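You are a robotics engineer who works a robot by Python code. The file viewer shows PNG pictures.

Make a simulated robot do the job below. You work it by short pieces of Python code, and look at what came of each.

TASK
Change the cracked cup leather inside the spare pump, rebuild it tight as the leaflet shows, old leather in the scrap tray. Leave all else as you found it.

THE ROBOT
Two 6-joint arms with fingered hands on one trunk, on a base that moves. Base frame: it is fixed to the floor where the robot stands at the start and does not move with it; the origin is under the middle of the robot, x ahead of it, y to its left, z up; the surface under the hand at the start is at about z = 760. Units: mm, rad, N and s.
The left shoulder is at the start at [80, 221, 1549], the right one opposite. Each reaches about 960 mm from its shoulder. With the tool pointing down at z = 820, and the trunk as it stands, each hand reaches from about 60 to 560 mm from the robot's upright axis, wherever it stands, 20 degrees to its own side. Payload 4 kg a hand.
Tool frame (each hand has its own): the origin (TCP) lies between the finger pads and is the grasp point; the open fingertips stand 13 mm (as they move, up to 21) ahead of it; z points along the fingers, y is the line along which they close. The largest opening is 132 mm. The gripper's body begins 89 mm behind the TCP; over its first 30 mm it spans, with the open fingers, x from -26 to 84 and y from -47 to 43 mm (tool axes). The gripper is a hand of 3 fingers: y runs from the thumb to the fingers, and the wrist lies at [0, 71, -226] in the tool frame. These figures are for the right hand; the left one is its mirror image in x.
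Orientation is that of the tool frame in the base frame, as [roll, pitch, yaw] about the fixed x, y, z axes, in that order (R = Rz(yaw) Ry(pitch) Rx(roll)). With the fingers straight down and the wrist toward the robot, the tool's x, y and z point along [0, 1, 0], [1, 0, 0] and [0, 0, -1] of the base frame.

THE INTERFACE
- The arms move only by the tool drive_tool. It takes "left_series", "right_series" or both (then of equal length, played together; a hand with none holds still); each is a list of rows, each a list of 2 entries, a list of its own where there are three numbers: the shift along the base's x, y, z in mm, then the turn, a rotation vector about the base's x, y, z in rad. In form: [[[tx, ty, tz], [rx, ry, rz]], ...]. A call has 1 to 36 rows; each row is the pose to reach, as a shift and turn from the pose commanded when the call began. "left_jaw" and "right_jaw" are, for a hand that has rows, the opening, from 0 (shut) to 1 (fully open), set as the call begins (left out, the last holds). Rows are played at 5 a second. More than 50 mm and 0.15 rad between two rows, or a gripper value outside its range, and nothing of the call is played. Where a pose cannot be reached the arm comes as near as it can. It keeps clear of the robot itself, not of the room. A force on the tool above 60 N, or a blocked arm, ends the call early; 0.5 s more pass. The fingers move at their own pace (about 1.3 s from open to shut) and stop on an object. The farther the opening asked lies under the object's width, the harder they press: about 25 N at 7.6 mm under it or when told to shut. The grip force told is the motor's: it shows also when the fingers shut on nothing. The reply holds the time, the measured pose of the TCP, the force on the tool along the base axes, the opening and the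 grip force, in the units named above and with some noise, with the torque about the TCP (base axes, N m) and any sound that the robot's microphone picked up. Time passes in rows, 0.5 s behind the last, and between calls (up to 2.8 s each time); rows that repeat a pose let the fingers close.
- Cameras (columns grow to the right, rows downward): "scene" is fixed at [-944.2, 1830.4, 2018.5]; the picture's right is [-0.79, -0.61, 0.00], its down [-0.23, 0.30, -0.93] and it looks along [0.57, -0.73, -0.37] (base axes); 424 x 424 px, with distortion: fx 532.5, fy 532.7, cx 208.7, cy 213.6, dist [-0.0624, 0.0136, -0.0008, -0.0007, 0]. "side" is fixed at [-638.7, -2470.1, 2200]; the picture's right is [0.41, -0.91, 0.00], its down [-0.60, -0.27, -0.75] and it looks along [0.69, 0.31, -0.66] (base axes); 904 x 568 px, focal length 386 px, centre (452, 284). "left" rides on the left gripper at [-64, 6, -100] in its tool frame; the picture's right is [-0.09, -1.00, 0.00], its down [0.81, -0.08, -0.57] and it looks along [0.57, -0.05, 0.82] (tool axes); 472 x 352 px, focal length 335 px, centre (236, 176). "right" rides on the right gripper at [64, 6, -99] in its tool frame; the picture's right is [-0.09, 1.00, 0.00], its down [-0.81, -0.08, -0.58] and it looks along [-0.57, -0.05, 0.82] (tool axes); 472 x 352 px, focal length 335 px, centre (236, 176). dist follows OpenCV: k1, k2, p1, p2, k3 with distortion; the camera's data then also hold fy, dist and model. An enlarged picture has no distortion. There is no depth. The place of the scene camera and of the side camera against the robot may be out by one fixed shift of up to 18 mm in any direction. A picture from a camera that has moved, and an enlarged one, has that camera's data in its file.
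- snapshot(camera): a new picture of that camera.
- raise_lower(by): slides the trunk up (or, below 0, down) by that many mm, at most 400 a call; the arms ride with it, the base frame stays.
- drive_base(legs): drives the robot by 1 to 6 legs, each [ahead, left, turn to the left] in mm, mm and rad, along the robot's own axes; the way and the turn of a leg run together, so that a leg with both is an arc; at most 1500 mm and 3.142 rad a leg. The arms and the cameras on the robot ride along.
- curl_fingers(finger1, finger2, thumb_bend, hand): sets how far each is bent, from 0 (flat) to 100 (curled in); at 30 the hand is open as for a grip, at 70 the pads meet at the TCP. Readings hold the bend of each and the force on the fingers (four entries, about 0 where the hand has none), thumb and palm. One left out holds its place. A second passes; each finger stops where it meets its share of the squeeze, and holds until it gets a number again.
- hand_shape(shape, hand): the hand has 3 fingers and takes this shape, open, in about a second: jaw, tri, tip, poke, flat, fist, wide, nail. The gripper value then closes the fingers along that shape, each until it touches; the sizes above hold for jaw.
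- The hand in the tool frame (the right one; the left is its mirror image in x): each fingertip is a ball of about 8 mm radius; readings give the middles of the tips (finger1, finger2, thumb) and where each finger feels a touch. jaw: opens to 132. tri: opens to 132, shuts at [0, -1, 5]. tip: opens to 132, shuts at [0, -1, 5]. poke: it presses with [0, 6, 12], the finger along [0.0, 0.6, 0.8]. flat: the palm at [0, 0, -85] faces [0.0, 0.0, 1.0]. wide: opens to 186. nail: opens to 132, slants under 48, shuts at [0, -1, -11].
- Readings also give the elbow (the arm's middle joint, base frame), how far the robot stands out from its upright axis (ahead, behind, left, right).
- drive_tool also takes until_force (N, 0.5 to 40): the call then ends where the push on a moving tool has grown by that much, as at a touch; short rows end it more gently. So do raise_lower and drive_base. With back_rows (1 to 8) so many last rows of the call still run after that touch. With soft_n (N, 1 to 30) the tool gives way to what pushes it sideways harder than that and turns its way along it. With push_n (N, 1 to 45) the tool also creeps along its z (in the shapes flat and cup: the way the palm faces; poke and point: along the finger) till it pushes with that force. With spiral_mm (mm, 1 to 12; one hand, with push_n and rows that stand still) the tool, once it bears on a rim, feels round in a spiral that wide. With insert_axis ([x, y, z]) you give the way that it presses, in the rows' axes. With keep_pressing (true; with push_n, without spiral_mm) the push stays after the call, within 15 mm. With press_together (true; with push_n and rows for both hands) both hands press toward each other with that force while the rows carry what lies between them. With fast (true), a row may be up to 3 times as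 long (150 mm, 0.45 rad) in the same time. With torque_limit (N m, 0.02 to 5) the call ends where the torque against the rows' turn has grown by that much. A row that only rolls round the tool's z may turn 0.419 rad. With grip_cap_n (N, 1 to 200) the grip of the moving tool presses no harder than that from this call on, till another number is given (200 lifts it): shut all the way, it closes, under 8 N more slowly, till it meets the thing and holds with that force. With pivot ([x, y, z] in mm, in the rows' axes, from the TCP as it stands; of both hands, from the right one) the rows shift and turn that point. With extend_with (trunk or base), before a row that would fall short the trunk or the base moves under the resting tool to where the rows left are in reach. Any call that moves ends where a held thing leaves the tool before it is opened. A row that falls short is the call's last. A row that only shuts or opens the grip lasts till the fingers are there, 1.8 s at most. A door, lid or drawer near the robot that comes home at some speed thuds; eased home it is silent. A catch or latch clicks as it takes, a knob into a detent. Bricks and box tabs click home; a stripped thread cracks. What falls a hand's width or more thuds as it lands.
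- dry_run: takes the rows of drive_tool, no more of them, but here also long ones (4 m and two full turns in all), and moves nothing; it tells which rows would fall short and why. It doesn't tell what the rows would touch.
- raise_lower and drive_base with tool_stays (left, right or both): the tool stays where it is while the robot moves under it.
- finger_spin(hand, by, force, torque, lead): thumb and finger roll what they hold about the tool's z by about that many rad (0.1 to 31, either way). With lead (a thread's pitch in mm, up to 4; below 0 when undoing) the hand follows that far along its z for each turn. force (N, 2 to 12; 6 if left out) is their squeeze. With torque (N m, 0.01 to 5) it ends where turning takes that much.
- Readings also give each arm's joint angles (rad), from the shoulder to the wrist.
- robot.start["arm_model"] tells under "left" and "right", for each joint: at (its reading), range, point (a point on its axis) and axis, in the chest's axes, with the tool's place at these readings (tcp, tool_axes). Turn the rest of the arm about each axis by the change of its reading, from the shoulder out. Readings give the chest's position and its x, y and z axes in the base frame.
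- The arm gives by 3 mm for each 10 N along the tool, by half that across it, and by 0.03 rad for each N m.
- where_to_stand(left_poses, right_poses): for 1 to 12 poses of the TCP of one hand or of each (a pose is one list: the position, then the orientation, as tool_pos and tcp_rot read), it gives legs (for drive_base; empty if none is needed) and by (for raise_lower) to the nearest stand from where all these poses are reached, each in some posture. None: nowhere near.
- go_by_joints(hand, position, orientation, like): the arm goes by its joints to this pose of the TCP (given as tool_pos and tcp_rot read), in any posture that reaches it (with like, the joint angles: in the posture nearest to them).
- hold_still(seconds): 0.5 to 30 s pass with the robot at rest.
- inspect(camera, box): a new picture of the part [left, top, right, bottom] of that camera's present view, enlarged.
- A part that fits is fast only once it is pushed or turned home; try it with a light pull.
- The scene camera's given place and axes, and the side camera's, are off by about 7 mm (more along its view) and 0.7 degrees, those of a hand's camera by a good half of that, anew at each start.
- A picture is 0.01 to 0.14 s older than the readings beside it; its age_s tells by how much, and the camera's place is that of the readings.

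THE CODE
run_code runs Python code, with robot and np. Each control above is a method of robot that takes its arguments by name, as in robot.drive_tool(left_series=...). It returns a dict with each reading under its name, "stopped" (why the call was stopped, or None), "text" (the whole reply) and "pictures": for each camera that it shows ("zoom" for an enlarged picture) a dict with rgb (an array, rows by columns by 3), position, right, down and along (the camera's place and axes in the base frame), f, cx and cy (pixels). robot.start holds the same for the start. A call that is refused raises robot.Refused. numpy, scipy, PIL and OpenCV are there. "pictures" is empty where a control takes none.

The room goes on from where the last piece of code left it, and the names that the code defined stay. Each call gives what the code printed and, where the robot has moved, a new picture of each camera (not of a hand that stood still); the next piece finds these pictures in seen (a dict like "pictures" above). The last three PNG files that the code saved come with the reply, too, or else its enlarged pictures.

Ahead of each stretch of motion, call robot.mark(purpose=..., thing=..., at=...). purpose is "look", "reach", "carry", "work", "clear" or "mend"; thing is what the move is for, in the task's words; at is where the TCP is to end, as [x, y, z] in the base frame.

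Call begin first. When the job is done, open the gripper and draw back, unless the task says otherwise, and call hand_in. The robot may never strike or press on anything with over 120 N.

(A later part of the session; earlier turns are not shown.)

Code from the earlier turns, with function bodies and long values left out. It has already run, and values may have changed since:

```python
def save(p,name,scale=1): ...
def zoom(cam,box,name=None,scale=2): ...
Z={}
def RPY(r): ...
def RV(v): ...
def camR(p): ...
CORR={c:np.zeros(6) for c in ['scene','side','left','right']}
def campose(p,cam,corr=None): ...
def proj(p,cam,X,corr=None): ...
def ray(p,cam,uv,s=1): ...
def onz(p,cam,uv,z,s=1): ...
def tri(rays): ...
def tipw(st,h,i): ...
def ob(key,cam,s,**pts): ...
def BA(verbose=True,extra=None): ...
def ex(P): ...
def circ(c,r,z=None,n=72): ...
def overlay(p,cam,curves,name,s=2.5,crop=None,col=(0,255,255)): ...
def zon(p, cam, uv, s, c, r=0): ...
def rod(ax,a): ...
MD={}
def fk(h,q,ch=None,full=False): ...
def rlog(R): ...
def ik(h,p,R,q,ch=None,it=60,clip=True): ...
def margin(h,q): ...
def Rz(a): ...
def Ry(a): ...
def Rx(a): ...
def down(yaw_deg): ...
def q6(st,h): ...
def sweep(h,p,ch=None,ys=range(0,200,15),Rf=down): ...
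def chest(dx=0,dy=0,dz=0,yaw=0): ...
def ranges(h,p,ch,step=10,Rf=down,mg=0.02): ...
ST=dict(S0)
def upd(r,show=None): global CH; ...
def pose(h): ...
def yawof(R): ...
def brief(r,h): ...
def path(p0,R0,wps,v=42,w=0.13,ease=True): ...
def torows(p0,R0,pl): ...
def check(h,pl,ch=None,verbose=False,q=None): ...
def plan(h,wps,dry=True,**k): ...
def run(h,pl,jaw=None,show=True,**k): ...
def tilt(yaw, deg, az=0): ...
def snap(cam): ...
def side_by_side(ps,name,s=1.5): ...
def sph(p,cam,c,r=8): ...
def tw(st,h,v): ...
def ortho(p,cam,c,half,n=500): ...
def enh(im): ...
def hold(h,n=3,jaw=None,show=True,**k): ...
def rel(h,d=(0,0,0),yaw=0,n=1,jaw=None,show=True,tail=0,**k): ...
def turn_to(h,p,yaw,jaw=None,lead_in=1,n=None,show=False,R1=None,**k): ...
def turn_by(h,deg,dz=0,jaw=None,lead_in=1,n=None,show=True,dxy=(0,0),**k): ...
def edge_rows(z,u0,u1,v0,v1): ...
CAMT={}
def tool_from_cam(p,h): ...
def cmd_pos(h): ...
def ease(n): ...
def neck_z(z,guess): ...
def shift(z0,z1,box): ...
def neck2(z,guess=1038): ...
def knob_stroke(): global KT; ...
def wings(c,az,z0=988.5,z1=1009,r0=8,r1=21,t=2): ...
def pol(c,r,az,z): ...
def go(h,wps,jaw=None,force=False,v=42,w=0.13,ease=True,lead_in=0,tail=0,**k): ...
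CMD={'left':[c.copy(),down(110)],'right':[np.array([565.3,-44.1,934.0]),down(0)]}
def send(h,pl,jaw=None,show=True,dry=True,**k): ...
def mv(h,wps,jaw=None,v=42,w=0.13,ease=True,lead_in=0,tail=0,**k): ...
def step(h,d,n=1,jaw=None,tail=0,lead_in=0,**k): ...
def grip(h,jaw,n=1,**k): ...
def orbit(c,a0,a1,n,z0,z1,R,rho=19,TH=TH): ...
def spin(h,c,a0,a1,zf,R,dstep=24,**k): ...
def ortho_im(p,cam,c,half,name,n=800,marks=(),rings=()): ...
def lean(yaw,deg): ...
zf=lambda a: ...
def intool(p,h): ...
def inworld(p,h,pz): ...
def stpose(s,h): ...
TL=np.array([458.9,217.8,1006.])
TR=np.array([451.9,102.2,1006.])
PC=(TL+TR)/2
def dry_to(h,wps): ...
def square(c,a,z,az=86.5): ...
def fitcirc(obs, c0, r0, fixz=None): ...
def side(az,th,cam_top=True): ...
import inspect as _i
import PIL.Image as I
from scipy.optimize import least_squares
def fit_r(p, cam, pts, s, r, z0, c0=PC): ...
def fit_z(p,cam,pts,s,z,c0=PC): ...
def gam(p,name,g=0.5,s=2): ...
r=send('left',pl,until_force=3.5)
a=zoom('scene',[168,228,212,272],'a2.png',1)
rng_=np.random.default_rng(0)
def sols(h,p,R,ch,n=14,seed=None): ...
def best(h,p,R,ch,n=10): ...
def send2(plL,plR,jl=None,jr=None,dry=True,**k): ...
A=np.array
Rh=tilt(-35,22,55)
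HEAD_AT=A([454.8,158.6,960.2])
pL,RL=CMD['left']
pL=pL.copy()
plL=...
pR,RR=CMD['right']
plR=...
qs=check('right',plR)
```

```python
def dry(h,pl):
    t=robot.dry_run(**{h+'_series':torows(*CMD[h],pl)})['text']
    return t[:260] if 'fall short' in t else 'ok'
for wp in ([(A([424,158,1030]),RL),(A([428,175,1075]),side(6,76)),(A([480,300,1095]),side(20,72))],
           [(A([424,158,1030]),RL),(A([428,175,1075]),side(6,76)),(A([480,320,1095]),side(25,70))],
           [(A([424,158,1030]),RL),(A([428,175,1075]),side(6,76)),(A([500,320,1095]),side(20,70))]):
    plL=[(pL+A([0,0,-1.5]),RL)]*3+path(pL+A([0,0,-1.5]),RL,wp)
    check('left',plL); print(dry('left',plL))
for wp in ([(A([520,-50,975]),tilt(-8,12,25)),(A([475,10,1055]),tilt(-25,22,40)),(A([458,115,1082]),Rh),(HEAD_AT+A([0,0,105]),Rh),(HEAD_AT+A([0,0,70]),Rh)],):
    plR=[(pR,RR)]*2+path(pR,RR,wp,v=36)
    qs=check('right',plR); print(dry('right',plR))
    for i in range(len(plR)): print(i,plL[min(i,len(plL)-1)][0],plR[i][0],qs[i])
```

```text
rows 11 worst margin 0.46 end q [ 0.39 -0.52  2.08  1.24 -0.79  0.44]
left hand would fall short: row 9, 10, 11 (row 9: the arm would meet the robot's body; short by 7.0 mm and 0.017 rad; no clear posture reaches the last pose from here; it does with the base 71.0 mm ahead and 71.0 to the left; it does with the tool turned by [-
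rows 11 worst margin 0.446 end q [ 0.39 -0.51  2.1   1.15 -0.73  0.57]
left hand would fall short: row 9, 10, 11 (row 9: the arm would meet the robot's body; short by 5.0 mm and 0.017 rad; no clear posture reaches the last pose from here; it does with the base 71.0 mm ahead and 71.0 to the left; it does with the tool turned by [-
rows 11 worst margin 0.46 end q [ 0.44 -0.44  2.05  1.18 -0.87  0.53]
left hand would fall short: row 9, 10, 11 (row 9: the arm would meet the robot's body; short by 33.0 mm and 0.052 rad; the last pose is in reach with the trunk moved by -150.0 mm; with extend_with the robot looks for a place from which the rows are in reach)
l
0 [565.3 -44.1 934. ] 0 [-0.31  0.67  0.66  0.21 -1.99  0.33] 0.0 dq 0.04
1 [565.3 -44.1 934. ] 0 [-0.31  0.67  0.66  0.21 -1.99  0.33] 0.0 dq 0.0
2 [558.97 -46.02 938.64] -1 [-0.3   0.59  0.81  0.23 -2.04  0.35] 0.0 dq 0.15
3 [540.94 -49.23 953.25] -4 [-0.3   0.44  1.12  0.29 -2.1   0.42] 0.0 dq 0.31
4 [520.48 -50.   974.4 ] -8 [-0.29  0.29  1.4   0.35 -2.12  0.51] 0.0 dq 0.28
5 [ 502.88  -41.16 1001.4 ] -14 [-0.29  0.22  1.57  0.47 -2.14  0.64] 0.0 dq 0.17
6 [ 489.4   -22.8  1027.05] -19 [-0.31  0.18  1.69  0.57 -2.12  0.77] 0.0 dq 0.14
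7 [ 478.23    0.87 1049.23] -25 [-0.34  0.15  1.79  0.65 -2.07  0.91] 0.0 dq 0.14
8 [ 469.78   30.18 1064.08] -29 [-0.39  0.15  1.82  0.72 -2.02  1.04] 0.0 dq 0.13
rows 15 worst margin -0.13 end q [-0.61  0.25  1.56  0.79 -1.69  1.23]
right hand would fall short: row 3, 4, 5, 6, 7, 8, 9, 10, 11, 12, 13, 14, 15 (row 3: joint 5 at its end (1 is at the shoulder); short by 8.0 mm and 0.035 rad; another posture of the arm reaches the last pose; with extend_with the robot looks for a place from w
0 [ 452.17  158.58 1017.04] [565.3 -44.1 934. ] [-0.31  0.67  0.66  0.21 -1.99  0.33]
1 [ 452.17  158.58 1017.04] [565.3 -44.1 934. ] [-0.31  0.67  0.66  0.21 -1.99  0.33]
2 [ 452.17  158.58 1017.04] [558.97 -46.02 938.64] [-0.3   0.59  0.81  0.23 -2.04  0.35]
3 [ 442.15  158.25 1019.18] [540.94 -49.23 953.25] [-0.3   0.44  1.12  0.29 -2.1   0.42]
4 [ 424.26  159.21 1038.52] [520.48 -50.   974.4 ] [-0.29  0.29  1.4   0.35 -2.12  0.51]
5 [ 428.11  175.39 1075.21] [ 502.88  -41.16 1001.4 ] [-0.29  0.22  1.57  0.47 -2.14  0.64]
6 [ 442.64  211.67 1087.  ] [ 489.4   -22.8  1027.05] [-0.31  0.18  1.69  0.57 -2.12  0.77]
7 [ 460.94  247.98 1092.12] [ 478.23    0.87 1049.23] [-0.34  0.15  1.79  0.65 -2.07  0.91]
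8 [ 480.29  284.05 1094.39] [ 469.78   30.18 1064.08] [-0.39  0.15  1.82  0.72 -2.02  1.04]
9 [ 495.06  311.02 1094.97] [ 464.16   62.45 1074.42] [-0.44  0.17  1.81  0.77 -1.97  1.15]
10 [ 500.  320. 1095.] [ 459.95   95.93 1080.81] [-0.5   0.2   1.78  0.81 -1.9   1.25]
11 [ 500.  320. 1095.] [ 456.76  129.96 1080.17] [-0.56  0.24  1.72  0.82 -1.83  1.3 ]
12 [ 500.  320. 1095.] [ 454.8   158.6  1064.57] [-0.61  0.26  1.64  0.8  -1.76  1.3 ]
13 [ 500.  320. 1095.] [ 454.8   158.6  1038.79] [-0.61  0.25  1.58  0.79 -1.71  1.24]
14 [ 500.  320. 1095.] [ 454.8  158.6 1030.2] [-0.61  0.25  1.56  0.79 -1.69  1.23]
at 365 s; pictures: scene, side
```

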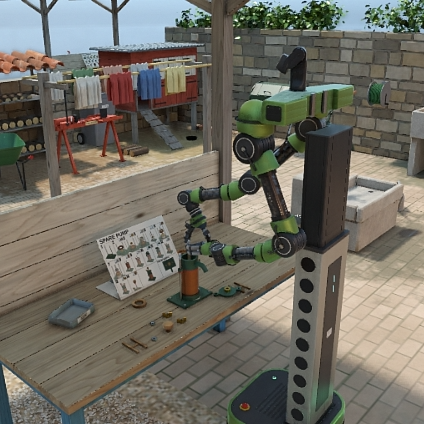

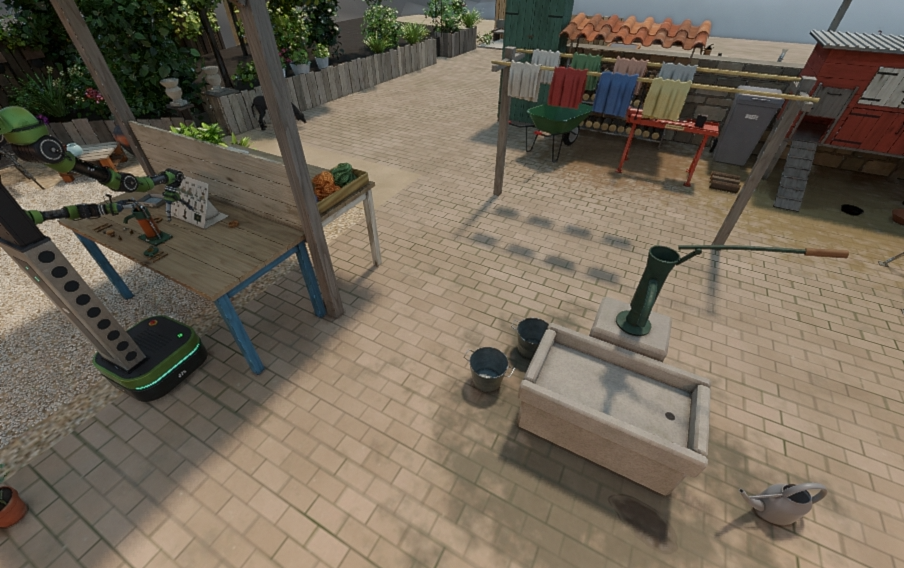

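```python
def jwps(h,pa,Ra,pb,Rb,qa=None,n=4,ch=None,qb=None):
    """waypoints along the joint-space line from pose a to pose b"""
    qa,_=ik(h,A(pa,float),Ra,q6(ST,h) if qa is None else qa,ch,clip=False)
    qb,e=ik(h,A(pb,float),Rb,qa if qb is None else qb,ch,clip=False); assert e<1e-3
    return [fk(h,qa+(qb-qa)*i/n,ch) for i in range(1,n)]+[(A(pb,float),Rb)]
for wp in ([(A([424,158,1030]),RL),(A([432,175,1075]),side(6,72)),(A([500,310,1090]),side(20,55))],
           [(A([424,158,1030]),RL),(A([432,175,1075]),side(6,72)),(A([470,320,1090]),side(30,55))],
           [(A([424,158,1030]),RL),(A([432,175,1075]),side(8,76)),(A([450,320,1080]),side(36,72))]):
    plL=[(pL+A([0,0,-1.5]),RL)]*3+path(pL+A([0,0,-1.5]),RL,wp)
    check('left',plL); print(dry('left',plL))
via=(A([462,95,1080]),tilt(-35,25,50))
wp=jwps('right',pR,RR,*via)+[(HEAD_AT+A([0,-6,112]),Rh),(HEAD_AT+A([0,0,70]),Rh)]
plR=[(pR,RR)]*2+path(pR,RR,wp,v=36)
qs=check('right',plR); print(dry('right',plR))
for i in range(len(plR)): print(i,plL[min(i,len(plL)-1)][0],plR[i][0],qs[i])
```

```text
rows 11 worst margin 0.384 end q [ 0.39 -0.37  2.15  0.88 -1.05  0.99]
left hand would fall short: row 9, 10, 11 (row 9: the arm would meet the robot's body; short by 20.0 mm and 0.035 rad; another posture of the arm reaches the last pose; with extend_with the robot looks for a place from which the rows are in reach)
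left fingert
rows 12 worst margin 0.348 end q [ 0.33 -0.47  2.21  0.74 -0.86  1.16]
left hand would fall short: row 11, 12 (row 11: the arm would meet the robot's body; short by 23.0 mm and 0.052 rad; no clear posture reaches the last pose from here; it does with the base 71.0 mm ahead and 71.0 to the left; it does with the tool turned by [-0
rows 12 worst margin 0.486 end q [ 0.19 -0.6   2.08  1.06 -0.32  0.67]
ok
0 [565.3 -44.1 934. ] 0 [-0.31  0.67  0.66  0.21 -1.99  0.33] 0.0 dq 0.04
1 [565.3 -44.1 934. ] 0 [-0.31  0.67  0.66  0.21 -1.99  0.33] 0.0 dq 0.0
2 [566.14 -38.16 935.38] -1 [-0.31  0.65  0.7   0.24 -1.99  0.36] 0.0 dq 0.04
rows 15 worst margin 0.015 end q [-0.61  0.25  1.56  0.79 -1.69  1.23]
ok
0 [ 452.17  158.58 1017.04] [565.3 -44.1 934. ] [-0.31  0.67  0.66  0.21 -1.99  0.33]
1 [ 452.17  158.58 1017.04] [565.3 -44.1 934. ] [-0.31  0.67  0.66  0.21 -1.99  0.33]
2 [ 452.17  158.58 1017.04] [566.14 -38.16 935.38] [-0.31  0.65  0.7   0.24 -1.99  0.36]
3 [ 443.29  158.28 1018.88] [567.43 -20.42 941.7 ] [-0.33  0.6   0.82  0.3  -1.98  0.45]
4 [ 424.18  158.3  1033.67] [567.39   3.06 953.63] [-0.36  0.53  0.97  0.38 -1.95  0.57]
5 [ 429.6   168.67 1067.87] [558.21  27.   972.05] [-0.38  0.46  1.14  0.47 -1.93  0.7 ]
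6 [ 435.46  188.7  1076.65] [544.16  47.65 993.38] [-0.41  0.39  1.3   0.55 -1.91  0.83]
7 [ 440.13  214.56 1078.35] [ 525.79   64.31 1015.55] [-0.43  0.32  1.45  0.63 -1.9   0.95]
8 [ 444.34  247.66 1079.4 ] [ 505.04   76.12 1038.64] [-0.45  0.27  1.59  0.69 -1.88  1.05]
9 [ 447.63  283.79 1079.88] [ 482.65   82.81 1062.37] [-0.47  0.22  1.71  0.75 -1.89  1.14]
10 [ 449.48  310.94 1079.99] [ 461.36   96.83 1079.97] [-0.49  0.17  1.8   0.81 -1.84  1.23]
11 [ 450.  320. 1080.] [ 456.52  129.64 1077.43] [-0.56  0.22  1.74  0.8  -1.81  1.28]
12 [ 450.  320. 1080.] [ 454.8   155.79 1063.34] [-0.61  0.26  1.64  0.8  -1.76  1.29]
13 [ 450.  320. 1080.] [ 454.8   158.44 1038.52] [-0.61  0.25  1.58  0.79 -1.71  1.24]
14 [ 450.  320. 1080.] [ 454.8  158.6 1030.2] [-0.61  0.25  1.56  0.79 -1.69  1.23]
at 365 s; pictures: scene, side
```

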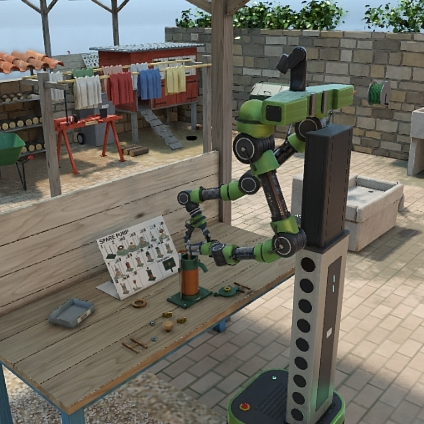

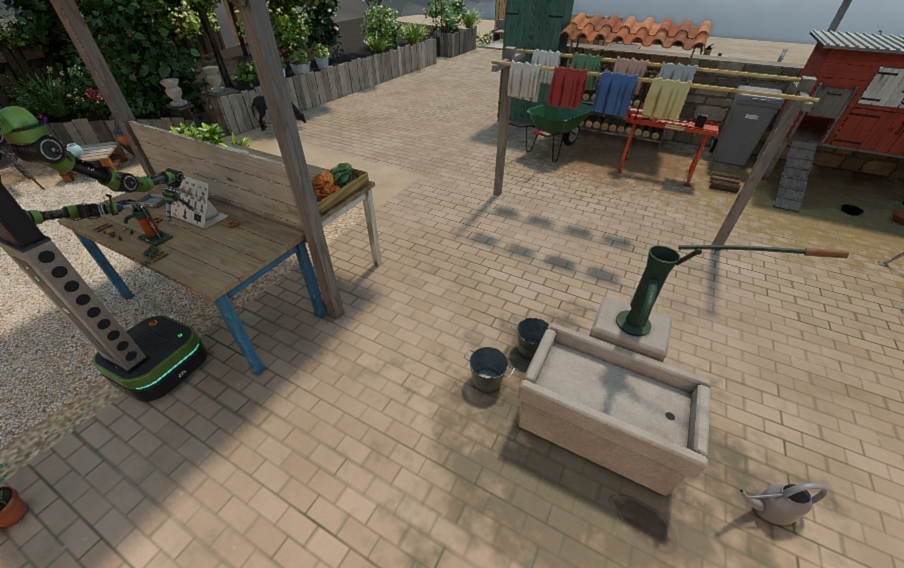

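```python
def hand_pts(h,op):
    """spheres (x,y,z,r) in the tool frame"""
    S=[]; sx=1 if h=='right' else -1
    for x,sg in((12,1),(-12,1),(0,-1)):
        b=A([x,sg*28,-88.]); t=A([x,sg*(op/2+8),5.]); d=t-b; L=np.linalg.norm(d)
        n=A([0,d[2],-d[1]])/L*sg; bul=np.sqrt(max(106**2-L**2,0))/2*0.85
        k1=b+d*0.5+n*bul; k2=b+d*0.8+n*bul*0.7
        for a_,b_,r_ in((b,k1,11.5),(k1,k2,10.5),(k2,t,9)):
            for f in np.linspace(0,1,7): S.append([*(a_+(b_-a_)*f),r_])
        S.append([t[0],t[1],t[2]+5,6])
    for x in(-14,0,14):
        for y in np.linspace(-33,33,7):
            for z in(-99,-112,-125): S.append([x,y,z,14])
    for f in np.linspace(0,1,6): S.append([0,71*f**2,-140-86*f,42])
    for x in(40,55,68): S.append([sx*x,6,-105,17])
    return A(S)
def seg_d(P,a,b):
    a=A(a,float);b=A(b,float);d=b-a; t=np.clip((P-a)@d/(d@d),0,1); return np.linalg.norm(P-(a+t[:,None]*d),axis=1)
OBS={'TL':([*TL[:2],770],[*TL[:2],1003],4.5),'TR':([*TR[:2],770],[*TR[:2],1003],4.5),'rod':([*PC[:2],900],[*PC[:2],1047],6),
     'spout':([416,162.4,950],[370,165.5,948],10.5),'spout2':([370,165.5,948],[351,168,926],10.5)}
def clear(h,pl,op,obs=None,sub=3,show=True):
    obs=obs or OBS; S=hand_pts(h,op); res={k:(1e9,0) for k in obs}; zmin=1e9
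    for i in range(len(pl)):
        for s in range(sub if i else 1):
            f=1-s/sub; p=pl[i][0]*f+pl[max(i-1,0)][0]*(1-f); R=pl[i][1] if f>0.5 else pl[max(i-1,0)][1]
            P=S[:,:3]@R.T+p; zmin=min(zmin,(P[:,2]-S[:,3]).min())
            for k,(a,b,r_) in obs.items():
                d=(seg_d(P,a,b)-S[:,3]-r_).min()
                if d<res[k][0]: res[k]=(round(float(d),1),i)
    if show: print(res,'zmin',round(zmin,1))
    return res
via=(A([478,45,1072]),tilt(-35,27,42))
wp=jwps('right',pR,RR,*via)+[(HEAD_AT+A([0,-25,120]),Rh),(HEAD_AT+A([0,0,70]),Rh)]
plR=[(pR,RR)]*2+path(pR,RR,wp,v=36)
qs=check('right',plR); print(dry('right',plR)); clear('right',plR,104); clear('right',plR,132)
clear('right',[(HEAD_AT+A([0,0,z]),Rh) for z in range(70,-1,-10)],104);clear('right',[(HEAD_AT,Rh)],80)
clear('left',plL,34)
# hand to hand
m=1e9
for i in range(len(plR)):
    a_=plL[min(i,len(plL)-1)]; b_=plR[i]; SL=hand_pts('left',34); SR=hand_pts('right',104)
    PL=SL[:,:3]@a_[1].T+a_[0]; PR=SR[:,:3]@b_[1].T+b_[0]
    m=min(m,(np.linalg.norm(PL[:,None]-PR[None],axis=2)-SL[:,3][:,None]-SR[:,3][None]).min())
print('hands',m,len(plR))
```

```text
0 [565.3 -44.1 934. ] 0 [-0.31  0.67  0.66  0.21 -1.99  0.33] 0.0 dq 0.04
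1 [565.3 -44.1 934. ] 0 [-0.31  0.67  0.66  0.21 -1.99  0.33] 0.0 dq 0.0
2 [566.41 -39.97 934.9 ] -1 [-0.31  0.65  0.7   0.24 -1.99  0.35] 0.0 dq 0.04
rows 16 worst margin 0.015 end q [-0.61  0.25  1.56  0.79 -1.69  1.23]
ok
{'TL': (47.8, 15), 'TR': (28.5, 8), 'rod': (38.6, 12), 'spout': (62.1, 15), 'spout2': (71.1, 15)} zmin 917.6
{'TL': (55.7, 15), 'TR': (18.5, 8), 'rod': (46.3, 12), 'spout': (65.9, 15), 'spout2': (70.1, 15)} zmin 917.4
{'TL': (43.6, 3), 'TR': (7.7, 7), 'rod': (3.6, 7), 'spout': (12.5, 7), 'spout2': (26.0, 7)} zmin 940.4
{'TL': (38.5, 0), 'TR': (6.7, 0), 'rod': (3.6, 0), 'spout': (6.4, 0), 'spout2': (27.6, 0)} zmin 940.4
{'TL': (15.7, 2), 'TR': (10.3, 2), 'rod': (8.7, 0), 'spout': (47.0, 3), 'spout2': (53.5, 0)} zmin 995.3
hands 30.18590628299551 16
at 365 s; pictures: scene, side
```

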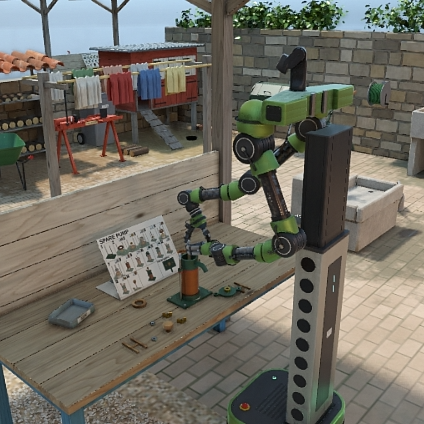

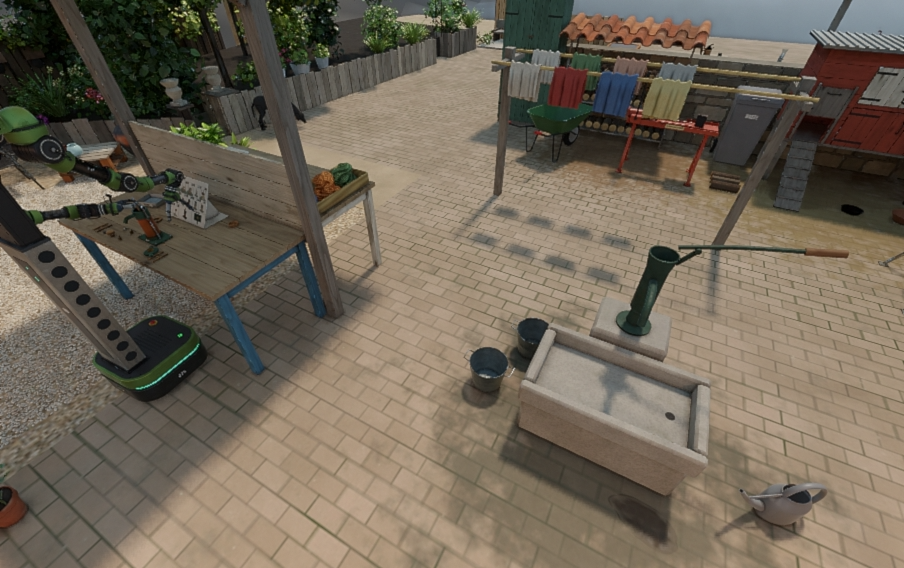

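```python
wp=[(A([424,158,1030]),RL),(A([430,175,1075]),side(8,76)),(A([440,345,1080]),side(43,72))]
plL=[(pL+A([0,0,-1.5]),RL)]*3+path(pL+A([0,0,-1.5]),RL,wp)
print(dry('left',plL)); clear('left',plL,34)
robot.mark(purpose='reach',thing='pump head',at=(HEAD_AT+A([0,0,70])).tolist())
r=send2(plL,plR+[plR[-1]],jl=34,jr=104)
Z['rh1']=snap('right'); Z['sh1']=zoom('scene',[160,215,220,275],'a2.png',2); Z['dh1']=zoom('side',[118,182,158,214],'a3.png',1.2)
I.fromarray(Z['rh1']['rgb']).resize((1180,880),I.LANCZOS).save('a1.png')
```

```text
ok
{'TL': (15.7, 2), 'TR': (10.3, 2), 'rod': (8.7, 0), 'spout': (46.7, 3), 'spout2': (53.5, 0)} zmin 995.3
left t=369.1 p=[ 442.7  343.3 1080. ] cmd=[ 440.  345. 1080.] dR=[ 0.01 -0.02 -0.03] F=[-0.3, -0.5, -0.9] w=33.2 ff=[0.1, 0.1, 0.1, 0.0, 0.0, 0.0]
right t=369.1 p=[ 454.5  158.3 1029.1] cmd=[ 454.8  158.6 1030.2] dR=[-0.2   0.11 -0.12] F=[-0.2, 0.8, -0.3] w=105.2 ff=[0.0, 0.1, 0.1, 0.0, 0.0, 0.0]
at 369 s; pictures: scene, right, left, side, a2.png, a3.png, a1.png
```

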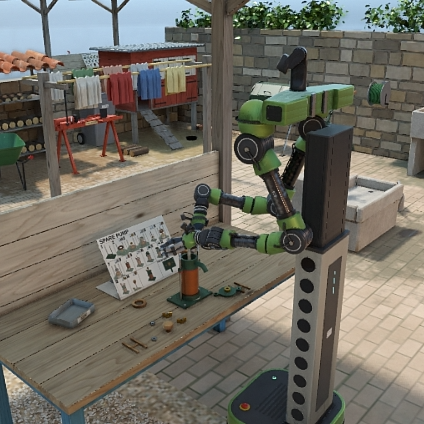

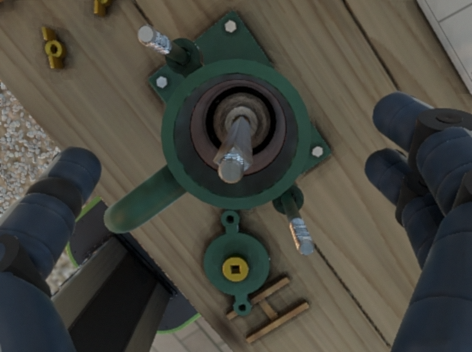

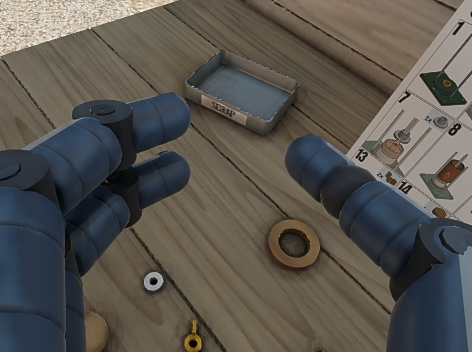

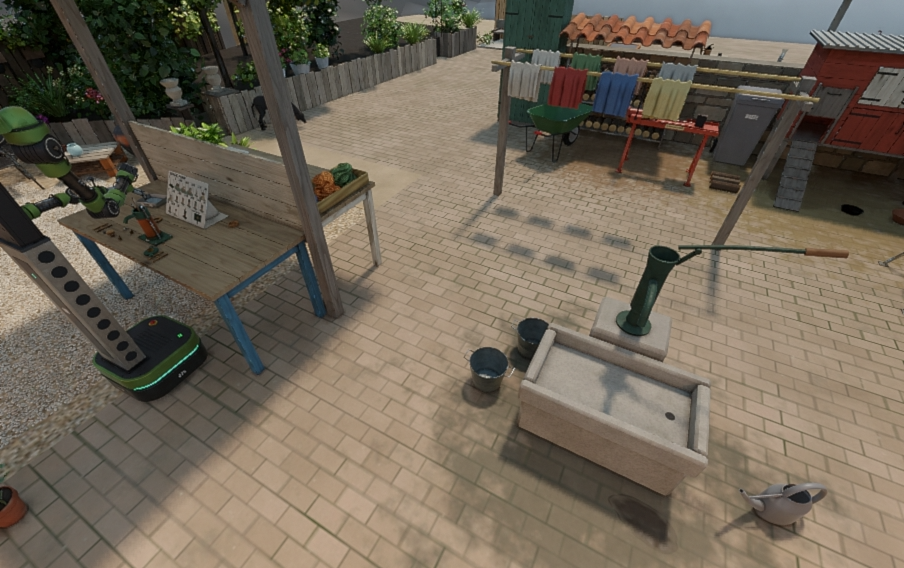

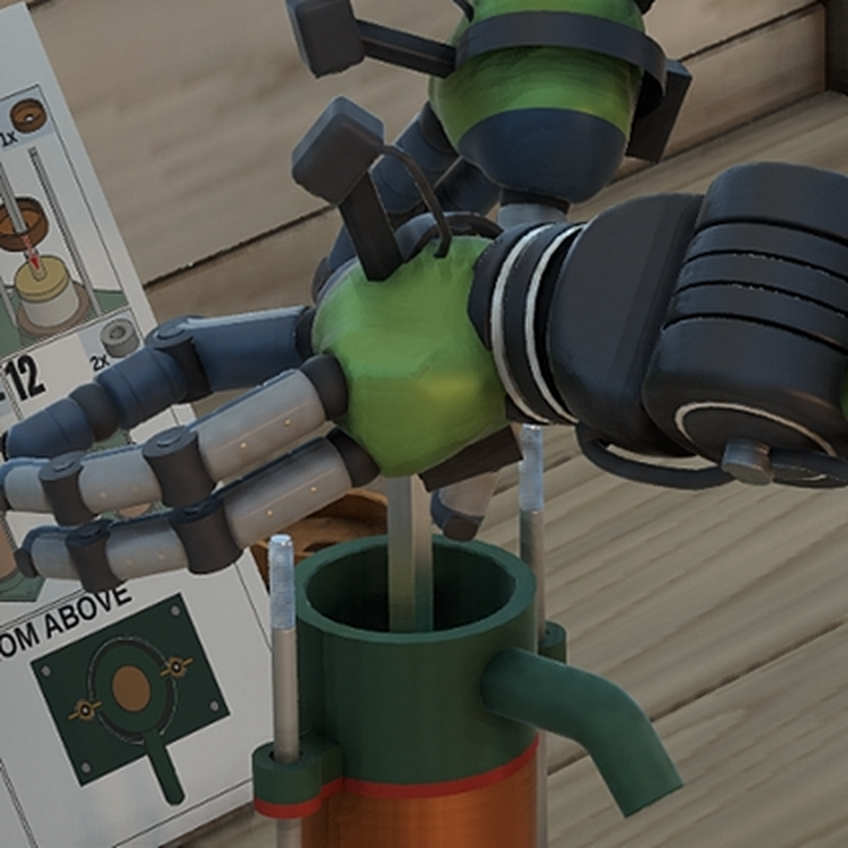

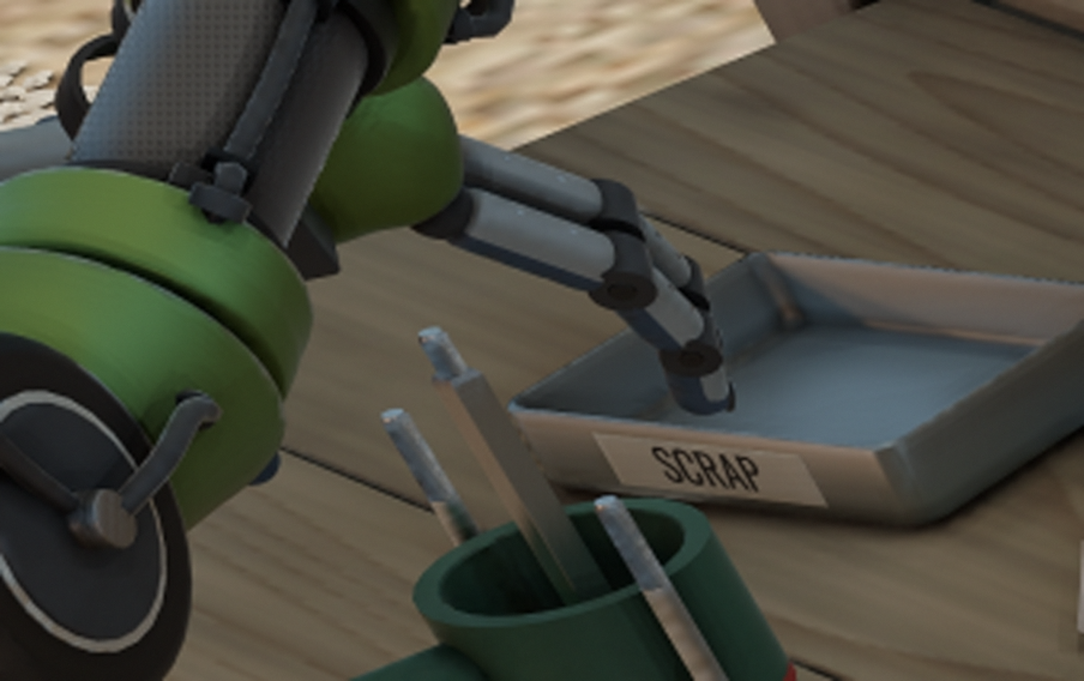

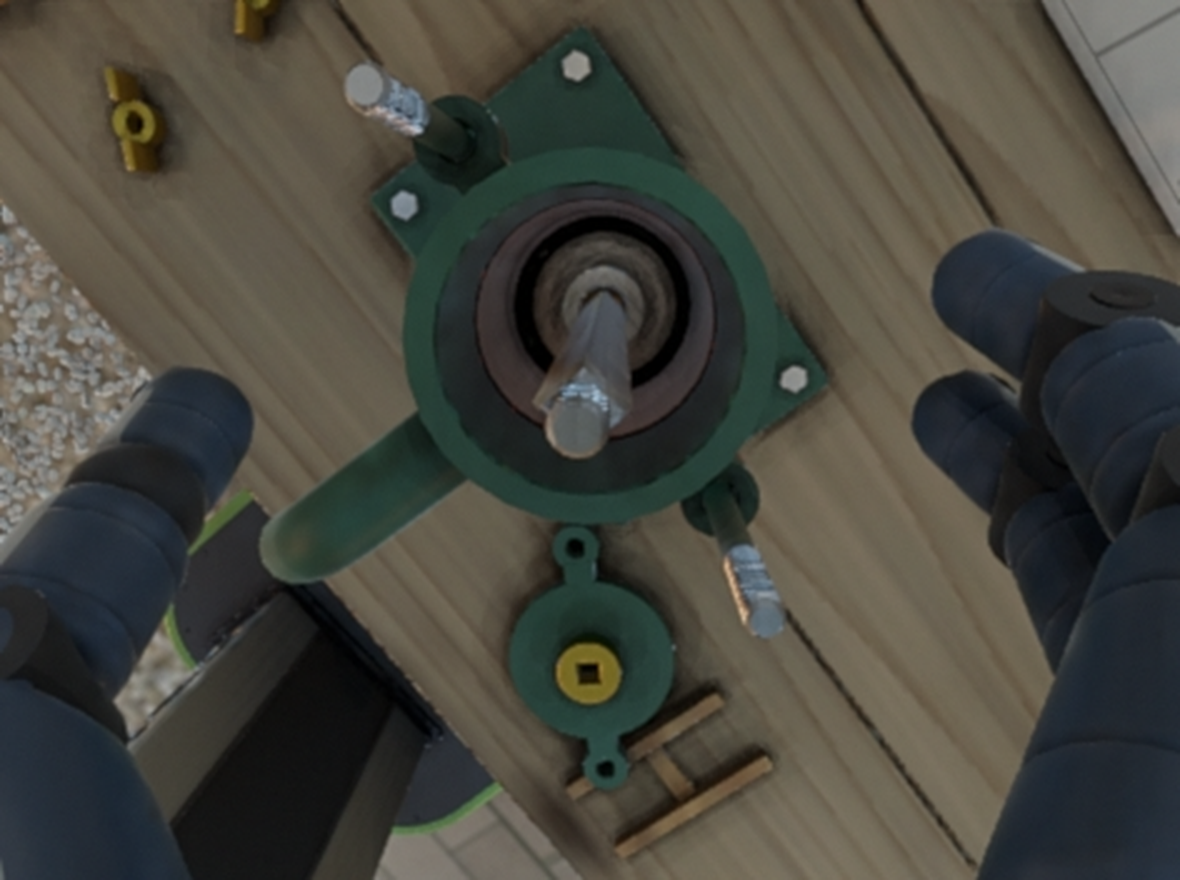

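```python
print(CORR, CAMT)
print(ST['right_fingertips'])
Z['rh1z']=zoom('right',[130,10,340,265],'a1.png',3)
Z['lh1']=snap('left')
```

```text
{'scene': array([10.41,  2.22, -4.74,  0.02, -0.  ,  0.01]), 'side': array([-3.3 , -9.86,  3.16, -0.01, -0.  , -0.01]), 'left': array([ 0.51,  1.12,  0.93, -0.  , -0.01, -0.  ]), 'right': array([ 1.08,  0.35, -0.25, -0.  ,  0.  ,  0.  ])} {'left': (array([-64.7 ,   5.41, -98.89]), array([[-0.09,  0.81,  0.57],
       [-1.  , -0.08, -0.05],
       [ 0.  , -0.57,  0.82]])), 'right': (array([ 64.2 ,   5.76, -98.61]), array([[-0.09, -0.81, -0.57],
       [ 1.  , -0.08, -0.05],
       [-0.  , -0.58,  0.82]]))}
[[11.9, 59.6, 4.9], [-12.6, 59.8, 4.8], [0.1, -60.1, 4.1]]
at 369 s; pictures: a1.png
```

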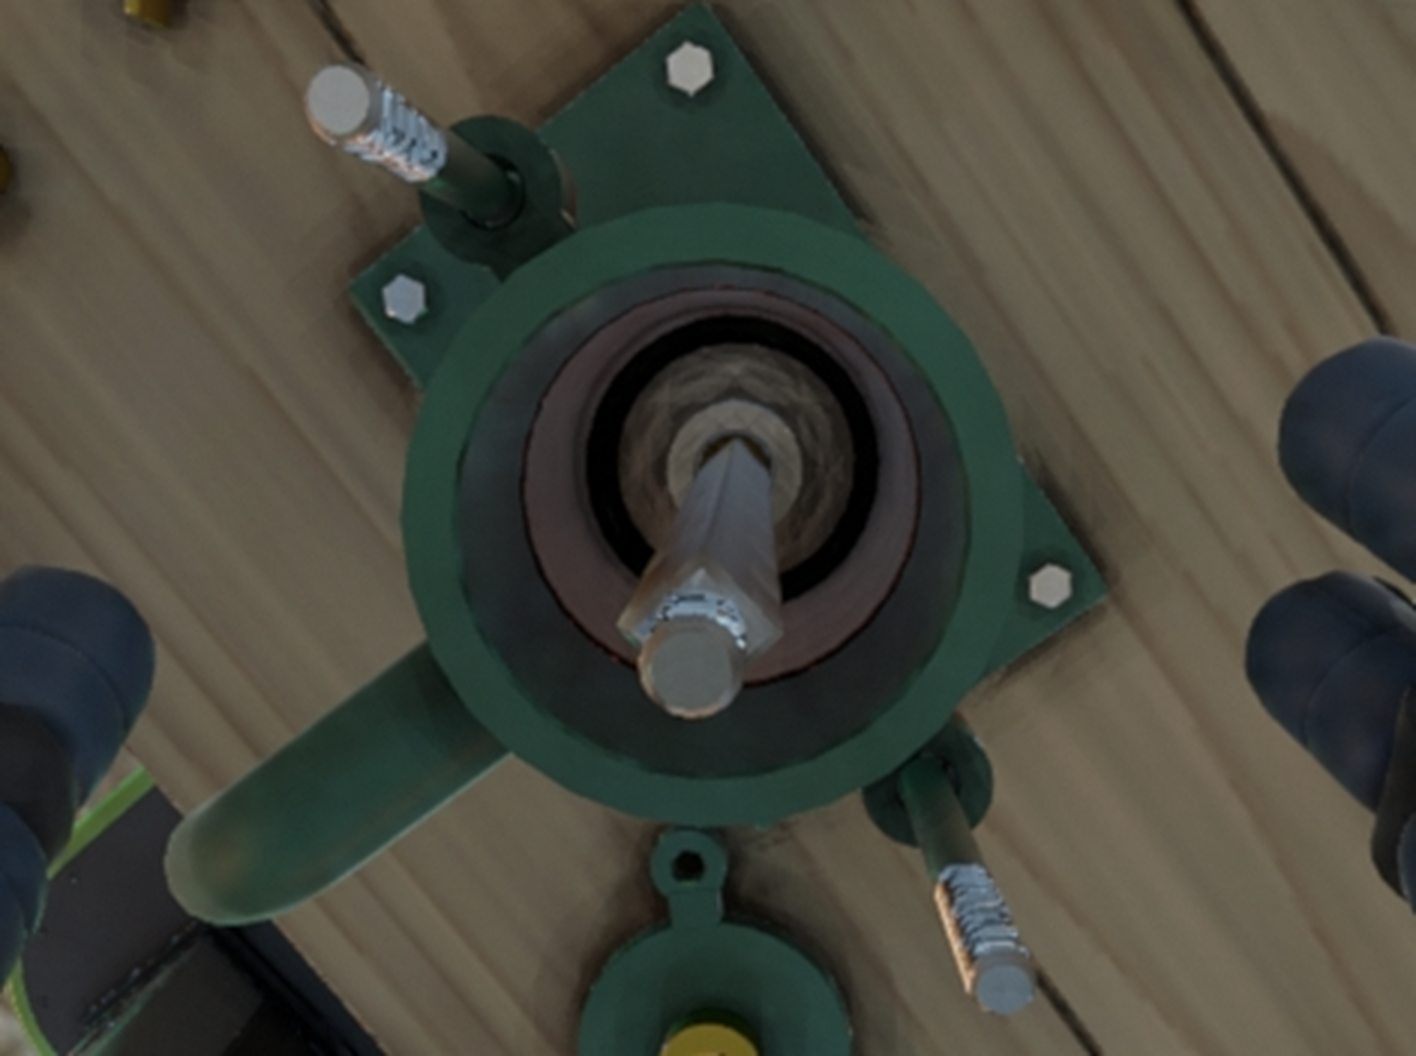

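```python
p=Z['rh1z']
tips=[tipw(ST,'right',i) for i in range(3)]
cv=[circ(PC,41,969),circ(PC,34.3,969),circ(PC,34,917),circ(TL,3,1006),circ(TR,3,1006),circ(PC,3,1050.5),circ(PC,32.5,846),circ(TL,5.5,927),circ(TR,5.5,927)]+tips
overlay(p,'right',cv,'a1.png',3)
for nm,uv,z in(('TL',(338,99),1006),('TR',(1003,985),1006),('rod',(688,668),1050.5)): print(nm,onz(p,'right',uv,z,3))
ho=[(403,510),(450,350),(600,222),(715,201),(880,245),(995,385),(1024,520),(985,670),(860,790),(720,826),(560,780),(440,660)]
print(fit_z(p,'right',ho,3,969))
```

```text
TL [ 458.06  217.53 1006.  ]
TR [ 451.57  105.78 1006.  ]
rod [ 456.12  160.5  1050.5 ]
(array([455.3, 161. ,  39.6]), array([ 0.04, -0.16,  0.06,  0.  ,  0.41, -0.35, -0.24,  0.11,  0.14,  0.23, -0.33,  0.09]))
at 369 s; pictures: a1.png
```

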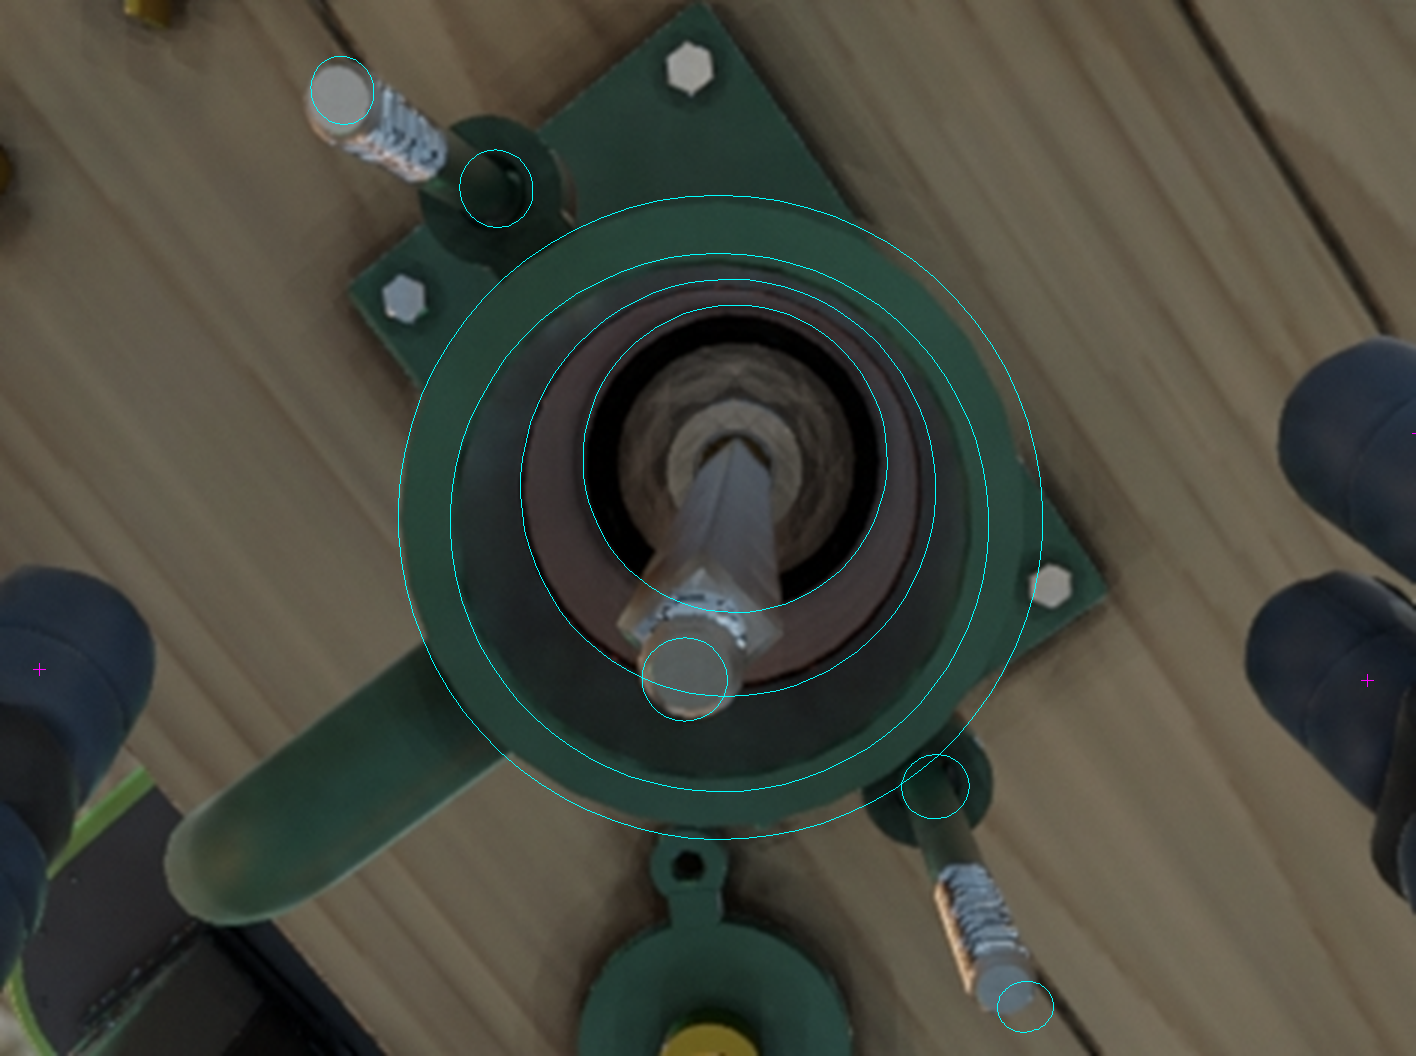

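```python
p=Z['rh1z']; p0_=Z['rh1']
def res(c):
    CORR['right']=c; e=[]
    for uv,X in(((338,99),[*TL[:2],1006]),((1003,985),[*TR[:2],1006])): e+=list((onz(p,'right',uv,X[2],3)-A(X))[:2]/0.4)
    e+=list((onz(p,'right',(688,668),1050.5,3)[:2]-PC[:2])/1.5)
    e+=[(np.linalg.norm(onz(p,'right',uv,969,3)[:2]-PC[:2]-A([0.4,0.2]))-41)/1.2 for uv in ho]
    for uv,i in(((994,290),0),((966,422),1),((192,424),2)):
        o,d=ray(p0_,'right',uv,2.5); X=tipw(ST,'right',i); e+=list(np.cross(d,X-o)/1.2)
    e+=list((onz(p0_,'right',(135,121),769.3,2.5)[:2]-A([423.6,351.5]))/2.5)
    e+=list(c[:3]/3)+list(c[3:]/0.005)
    return A(e)
c0=CORR['right'].copy(); o=least_squares(res,c0); CORR['right']=o.x
print(o.x.round(4), np.round(o.fun,1))
print('head',fit_z(p,'right',ho,3,969)[0],'rod',onz(p,'right',(688,668),1050.5,3))
print('lid bush',onz(p0_,'right',(588,673),781,2.5),'ears',onz(p0_,'right',(575,547),768.5,2.5),onz(p0_,'right',(605,768),775,2.5))
```

```text
[-2.8   5.09 -3.92  0.03  0.03  0.03] [  2.9   0.2  -2.6   2.   -0.6  -0.5  -2.1  -1.4  -0.    0.6   1.6   1.3   1.3   1.   -0.2  -1.2  -2.6  -2.5   1.9  -0.7   0.9   0.6  -0.2   0.2  -0.3   1.2
   0.3 -24.4  -2.4  -0.9   1.7  -1.3   5.4   6.9   6. ]
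head [458.2 159.6  40.5] rod [ 454.46  159.32 1050.5 ]
lid bush [342.78  28.27 781.  ] ears [377.07  76.71 768.5 ] [313.15 -18.41 775.  ]
at 369 s; pictures: none, as the robot has not moved
```

```python
def res(c):
    CORR['right']=c; e=[]
    for uv,X in(((338,99),[*TL[:2],1006]),((1003,985),[*TR[:2],1006])): e+=list((onz(p,'right',uv,X[2],3)-A(X))[:2]/0.4)
    e+=list((onz(p,'right',(688,668),1050.5,3)[:2]-PC[:2])/1.5)
    e+=[(np.linalg.norm(onz(p,'right',uv,969,3)[:2]-PC[:2]-A([0.4,0.2]))-41)/1.2 for uv in ho]
    for uv,i in(((994,290),0),((966,422),1),((192,424),2)):
        o,d=ray(p0_,'right',uv,2.5); X=tipw(ST,'right',i); e+=list(np.cross(d,X-o)/1.2)
    e+=list(c[:3]/3)+list(c[3:]/0.005)
    return A(e)
o=least_squares(res,c0); CORR['right']=o.x
print(o.x*A([1,1,1,1000,1000,1000]), np.round(o.fun,1))
print('head',fit_z(p,'right',ho,3,969)[0],'rod',onz(p,'right',(688,668),1050.5,3),'nut',onz(p0_,'right',(135,121),769.3,2.5))
print('lid bush',onz(p0_,'right',(588,673),781,2.5),'ears',onz(p0_,'right',(575,547),768.5,2.5),onz(p0_,'right',(605,768),775,2.5))
```

```text
[ 2.44  1.42 -4.93 -0.88  0.69  1.71] [-0.5  0.6 -0.1  0.7  0.7 -0.7 -0.6 -0.8 -0.6 -0.5  0.  -0.4 -0.1  0.3  0.3  0.2 -0.5 -0.4  0.8 -0.   0.2 -0.4  0.7 -0.4  0.2  0.1 -0.1  0.8  0.5 -1.6 -0.2
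  0.1  0.3]
head [455.9 159.7  40.7] rod [ 456.38  158.88 1050.5 ] nut [345.46 347.28 769.3 ]
lid bush [332.71  24.44 781.  ] ears [366.3  74.8 768.5] [302.83 -24.14 775.  ]
at 369 s; pictures: none, as the robot has not moved
```

```python
robot.mark(purpose='reach',thing='pump head',at=HEAD_AT.tolist())
r=mv('right',[(HEAD_AT,Rh)],v=9,until_force=4)
if not r['stopped']:
    r=grip('right',0,n=2,grip_cap_n=25)
    print(r['right_fingertips'],r['right_touch'],r['right_gripper_force'])
Z['rh2']=snap('right'); I.fromarray(Z['rh2']['rgb']).resize((1180,880),I.LANCZOS).save('a1.png')
Z['sh2']=zoom('scene',[168,228,212,272],'a2.png',2); Z['dh2']=zoom('side',[122,186,158,214],'a3.png',1.2)
```

```text
t=372.4 p=[452.7 157.1 961.2] cmd=[454.8 158.6 960.2] yaw=-35.1 dR=[-0.2   0.11 -0.12] F=[-0.2, -0.4, -0.3] Fm=None T=[0.02, 0.01, -0.01] w=105.2 ff=[0.0, 0.0, 0.0, 0.1, 0.0, 0.0]  
t=374.4 p=[452.4 156.9 961. ] cmd=[454.8 158.6 960.2] yaw=-35.0 dR=[-0.23 -0.14 -0.04] F=[-1.4, -1.0, 1.3] Fm=[-0.1, -0.32, 0.09] T=[-0.05, -0.04, 0.08] w=67.3 ff=[12.3, 11.7, 0.0, 0.0, 24.2, 0.0]  
[[11.6, 41.1, 5.0], [-11.9, 41.0, 5.4], [0.0, -43.3, 3.8]] [[11.8, 39.4, 5.4], [-10.5, 38.6, 5.7], [1.0, -40.1, 4.5]] 25.6
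at 374 s; pictures: scene, right, side, a1.png, a2.png, a3.png
```

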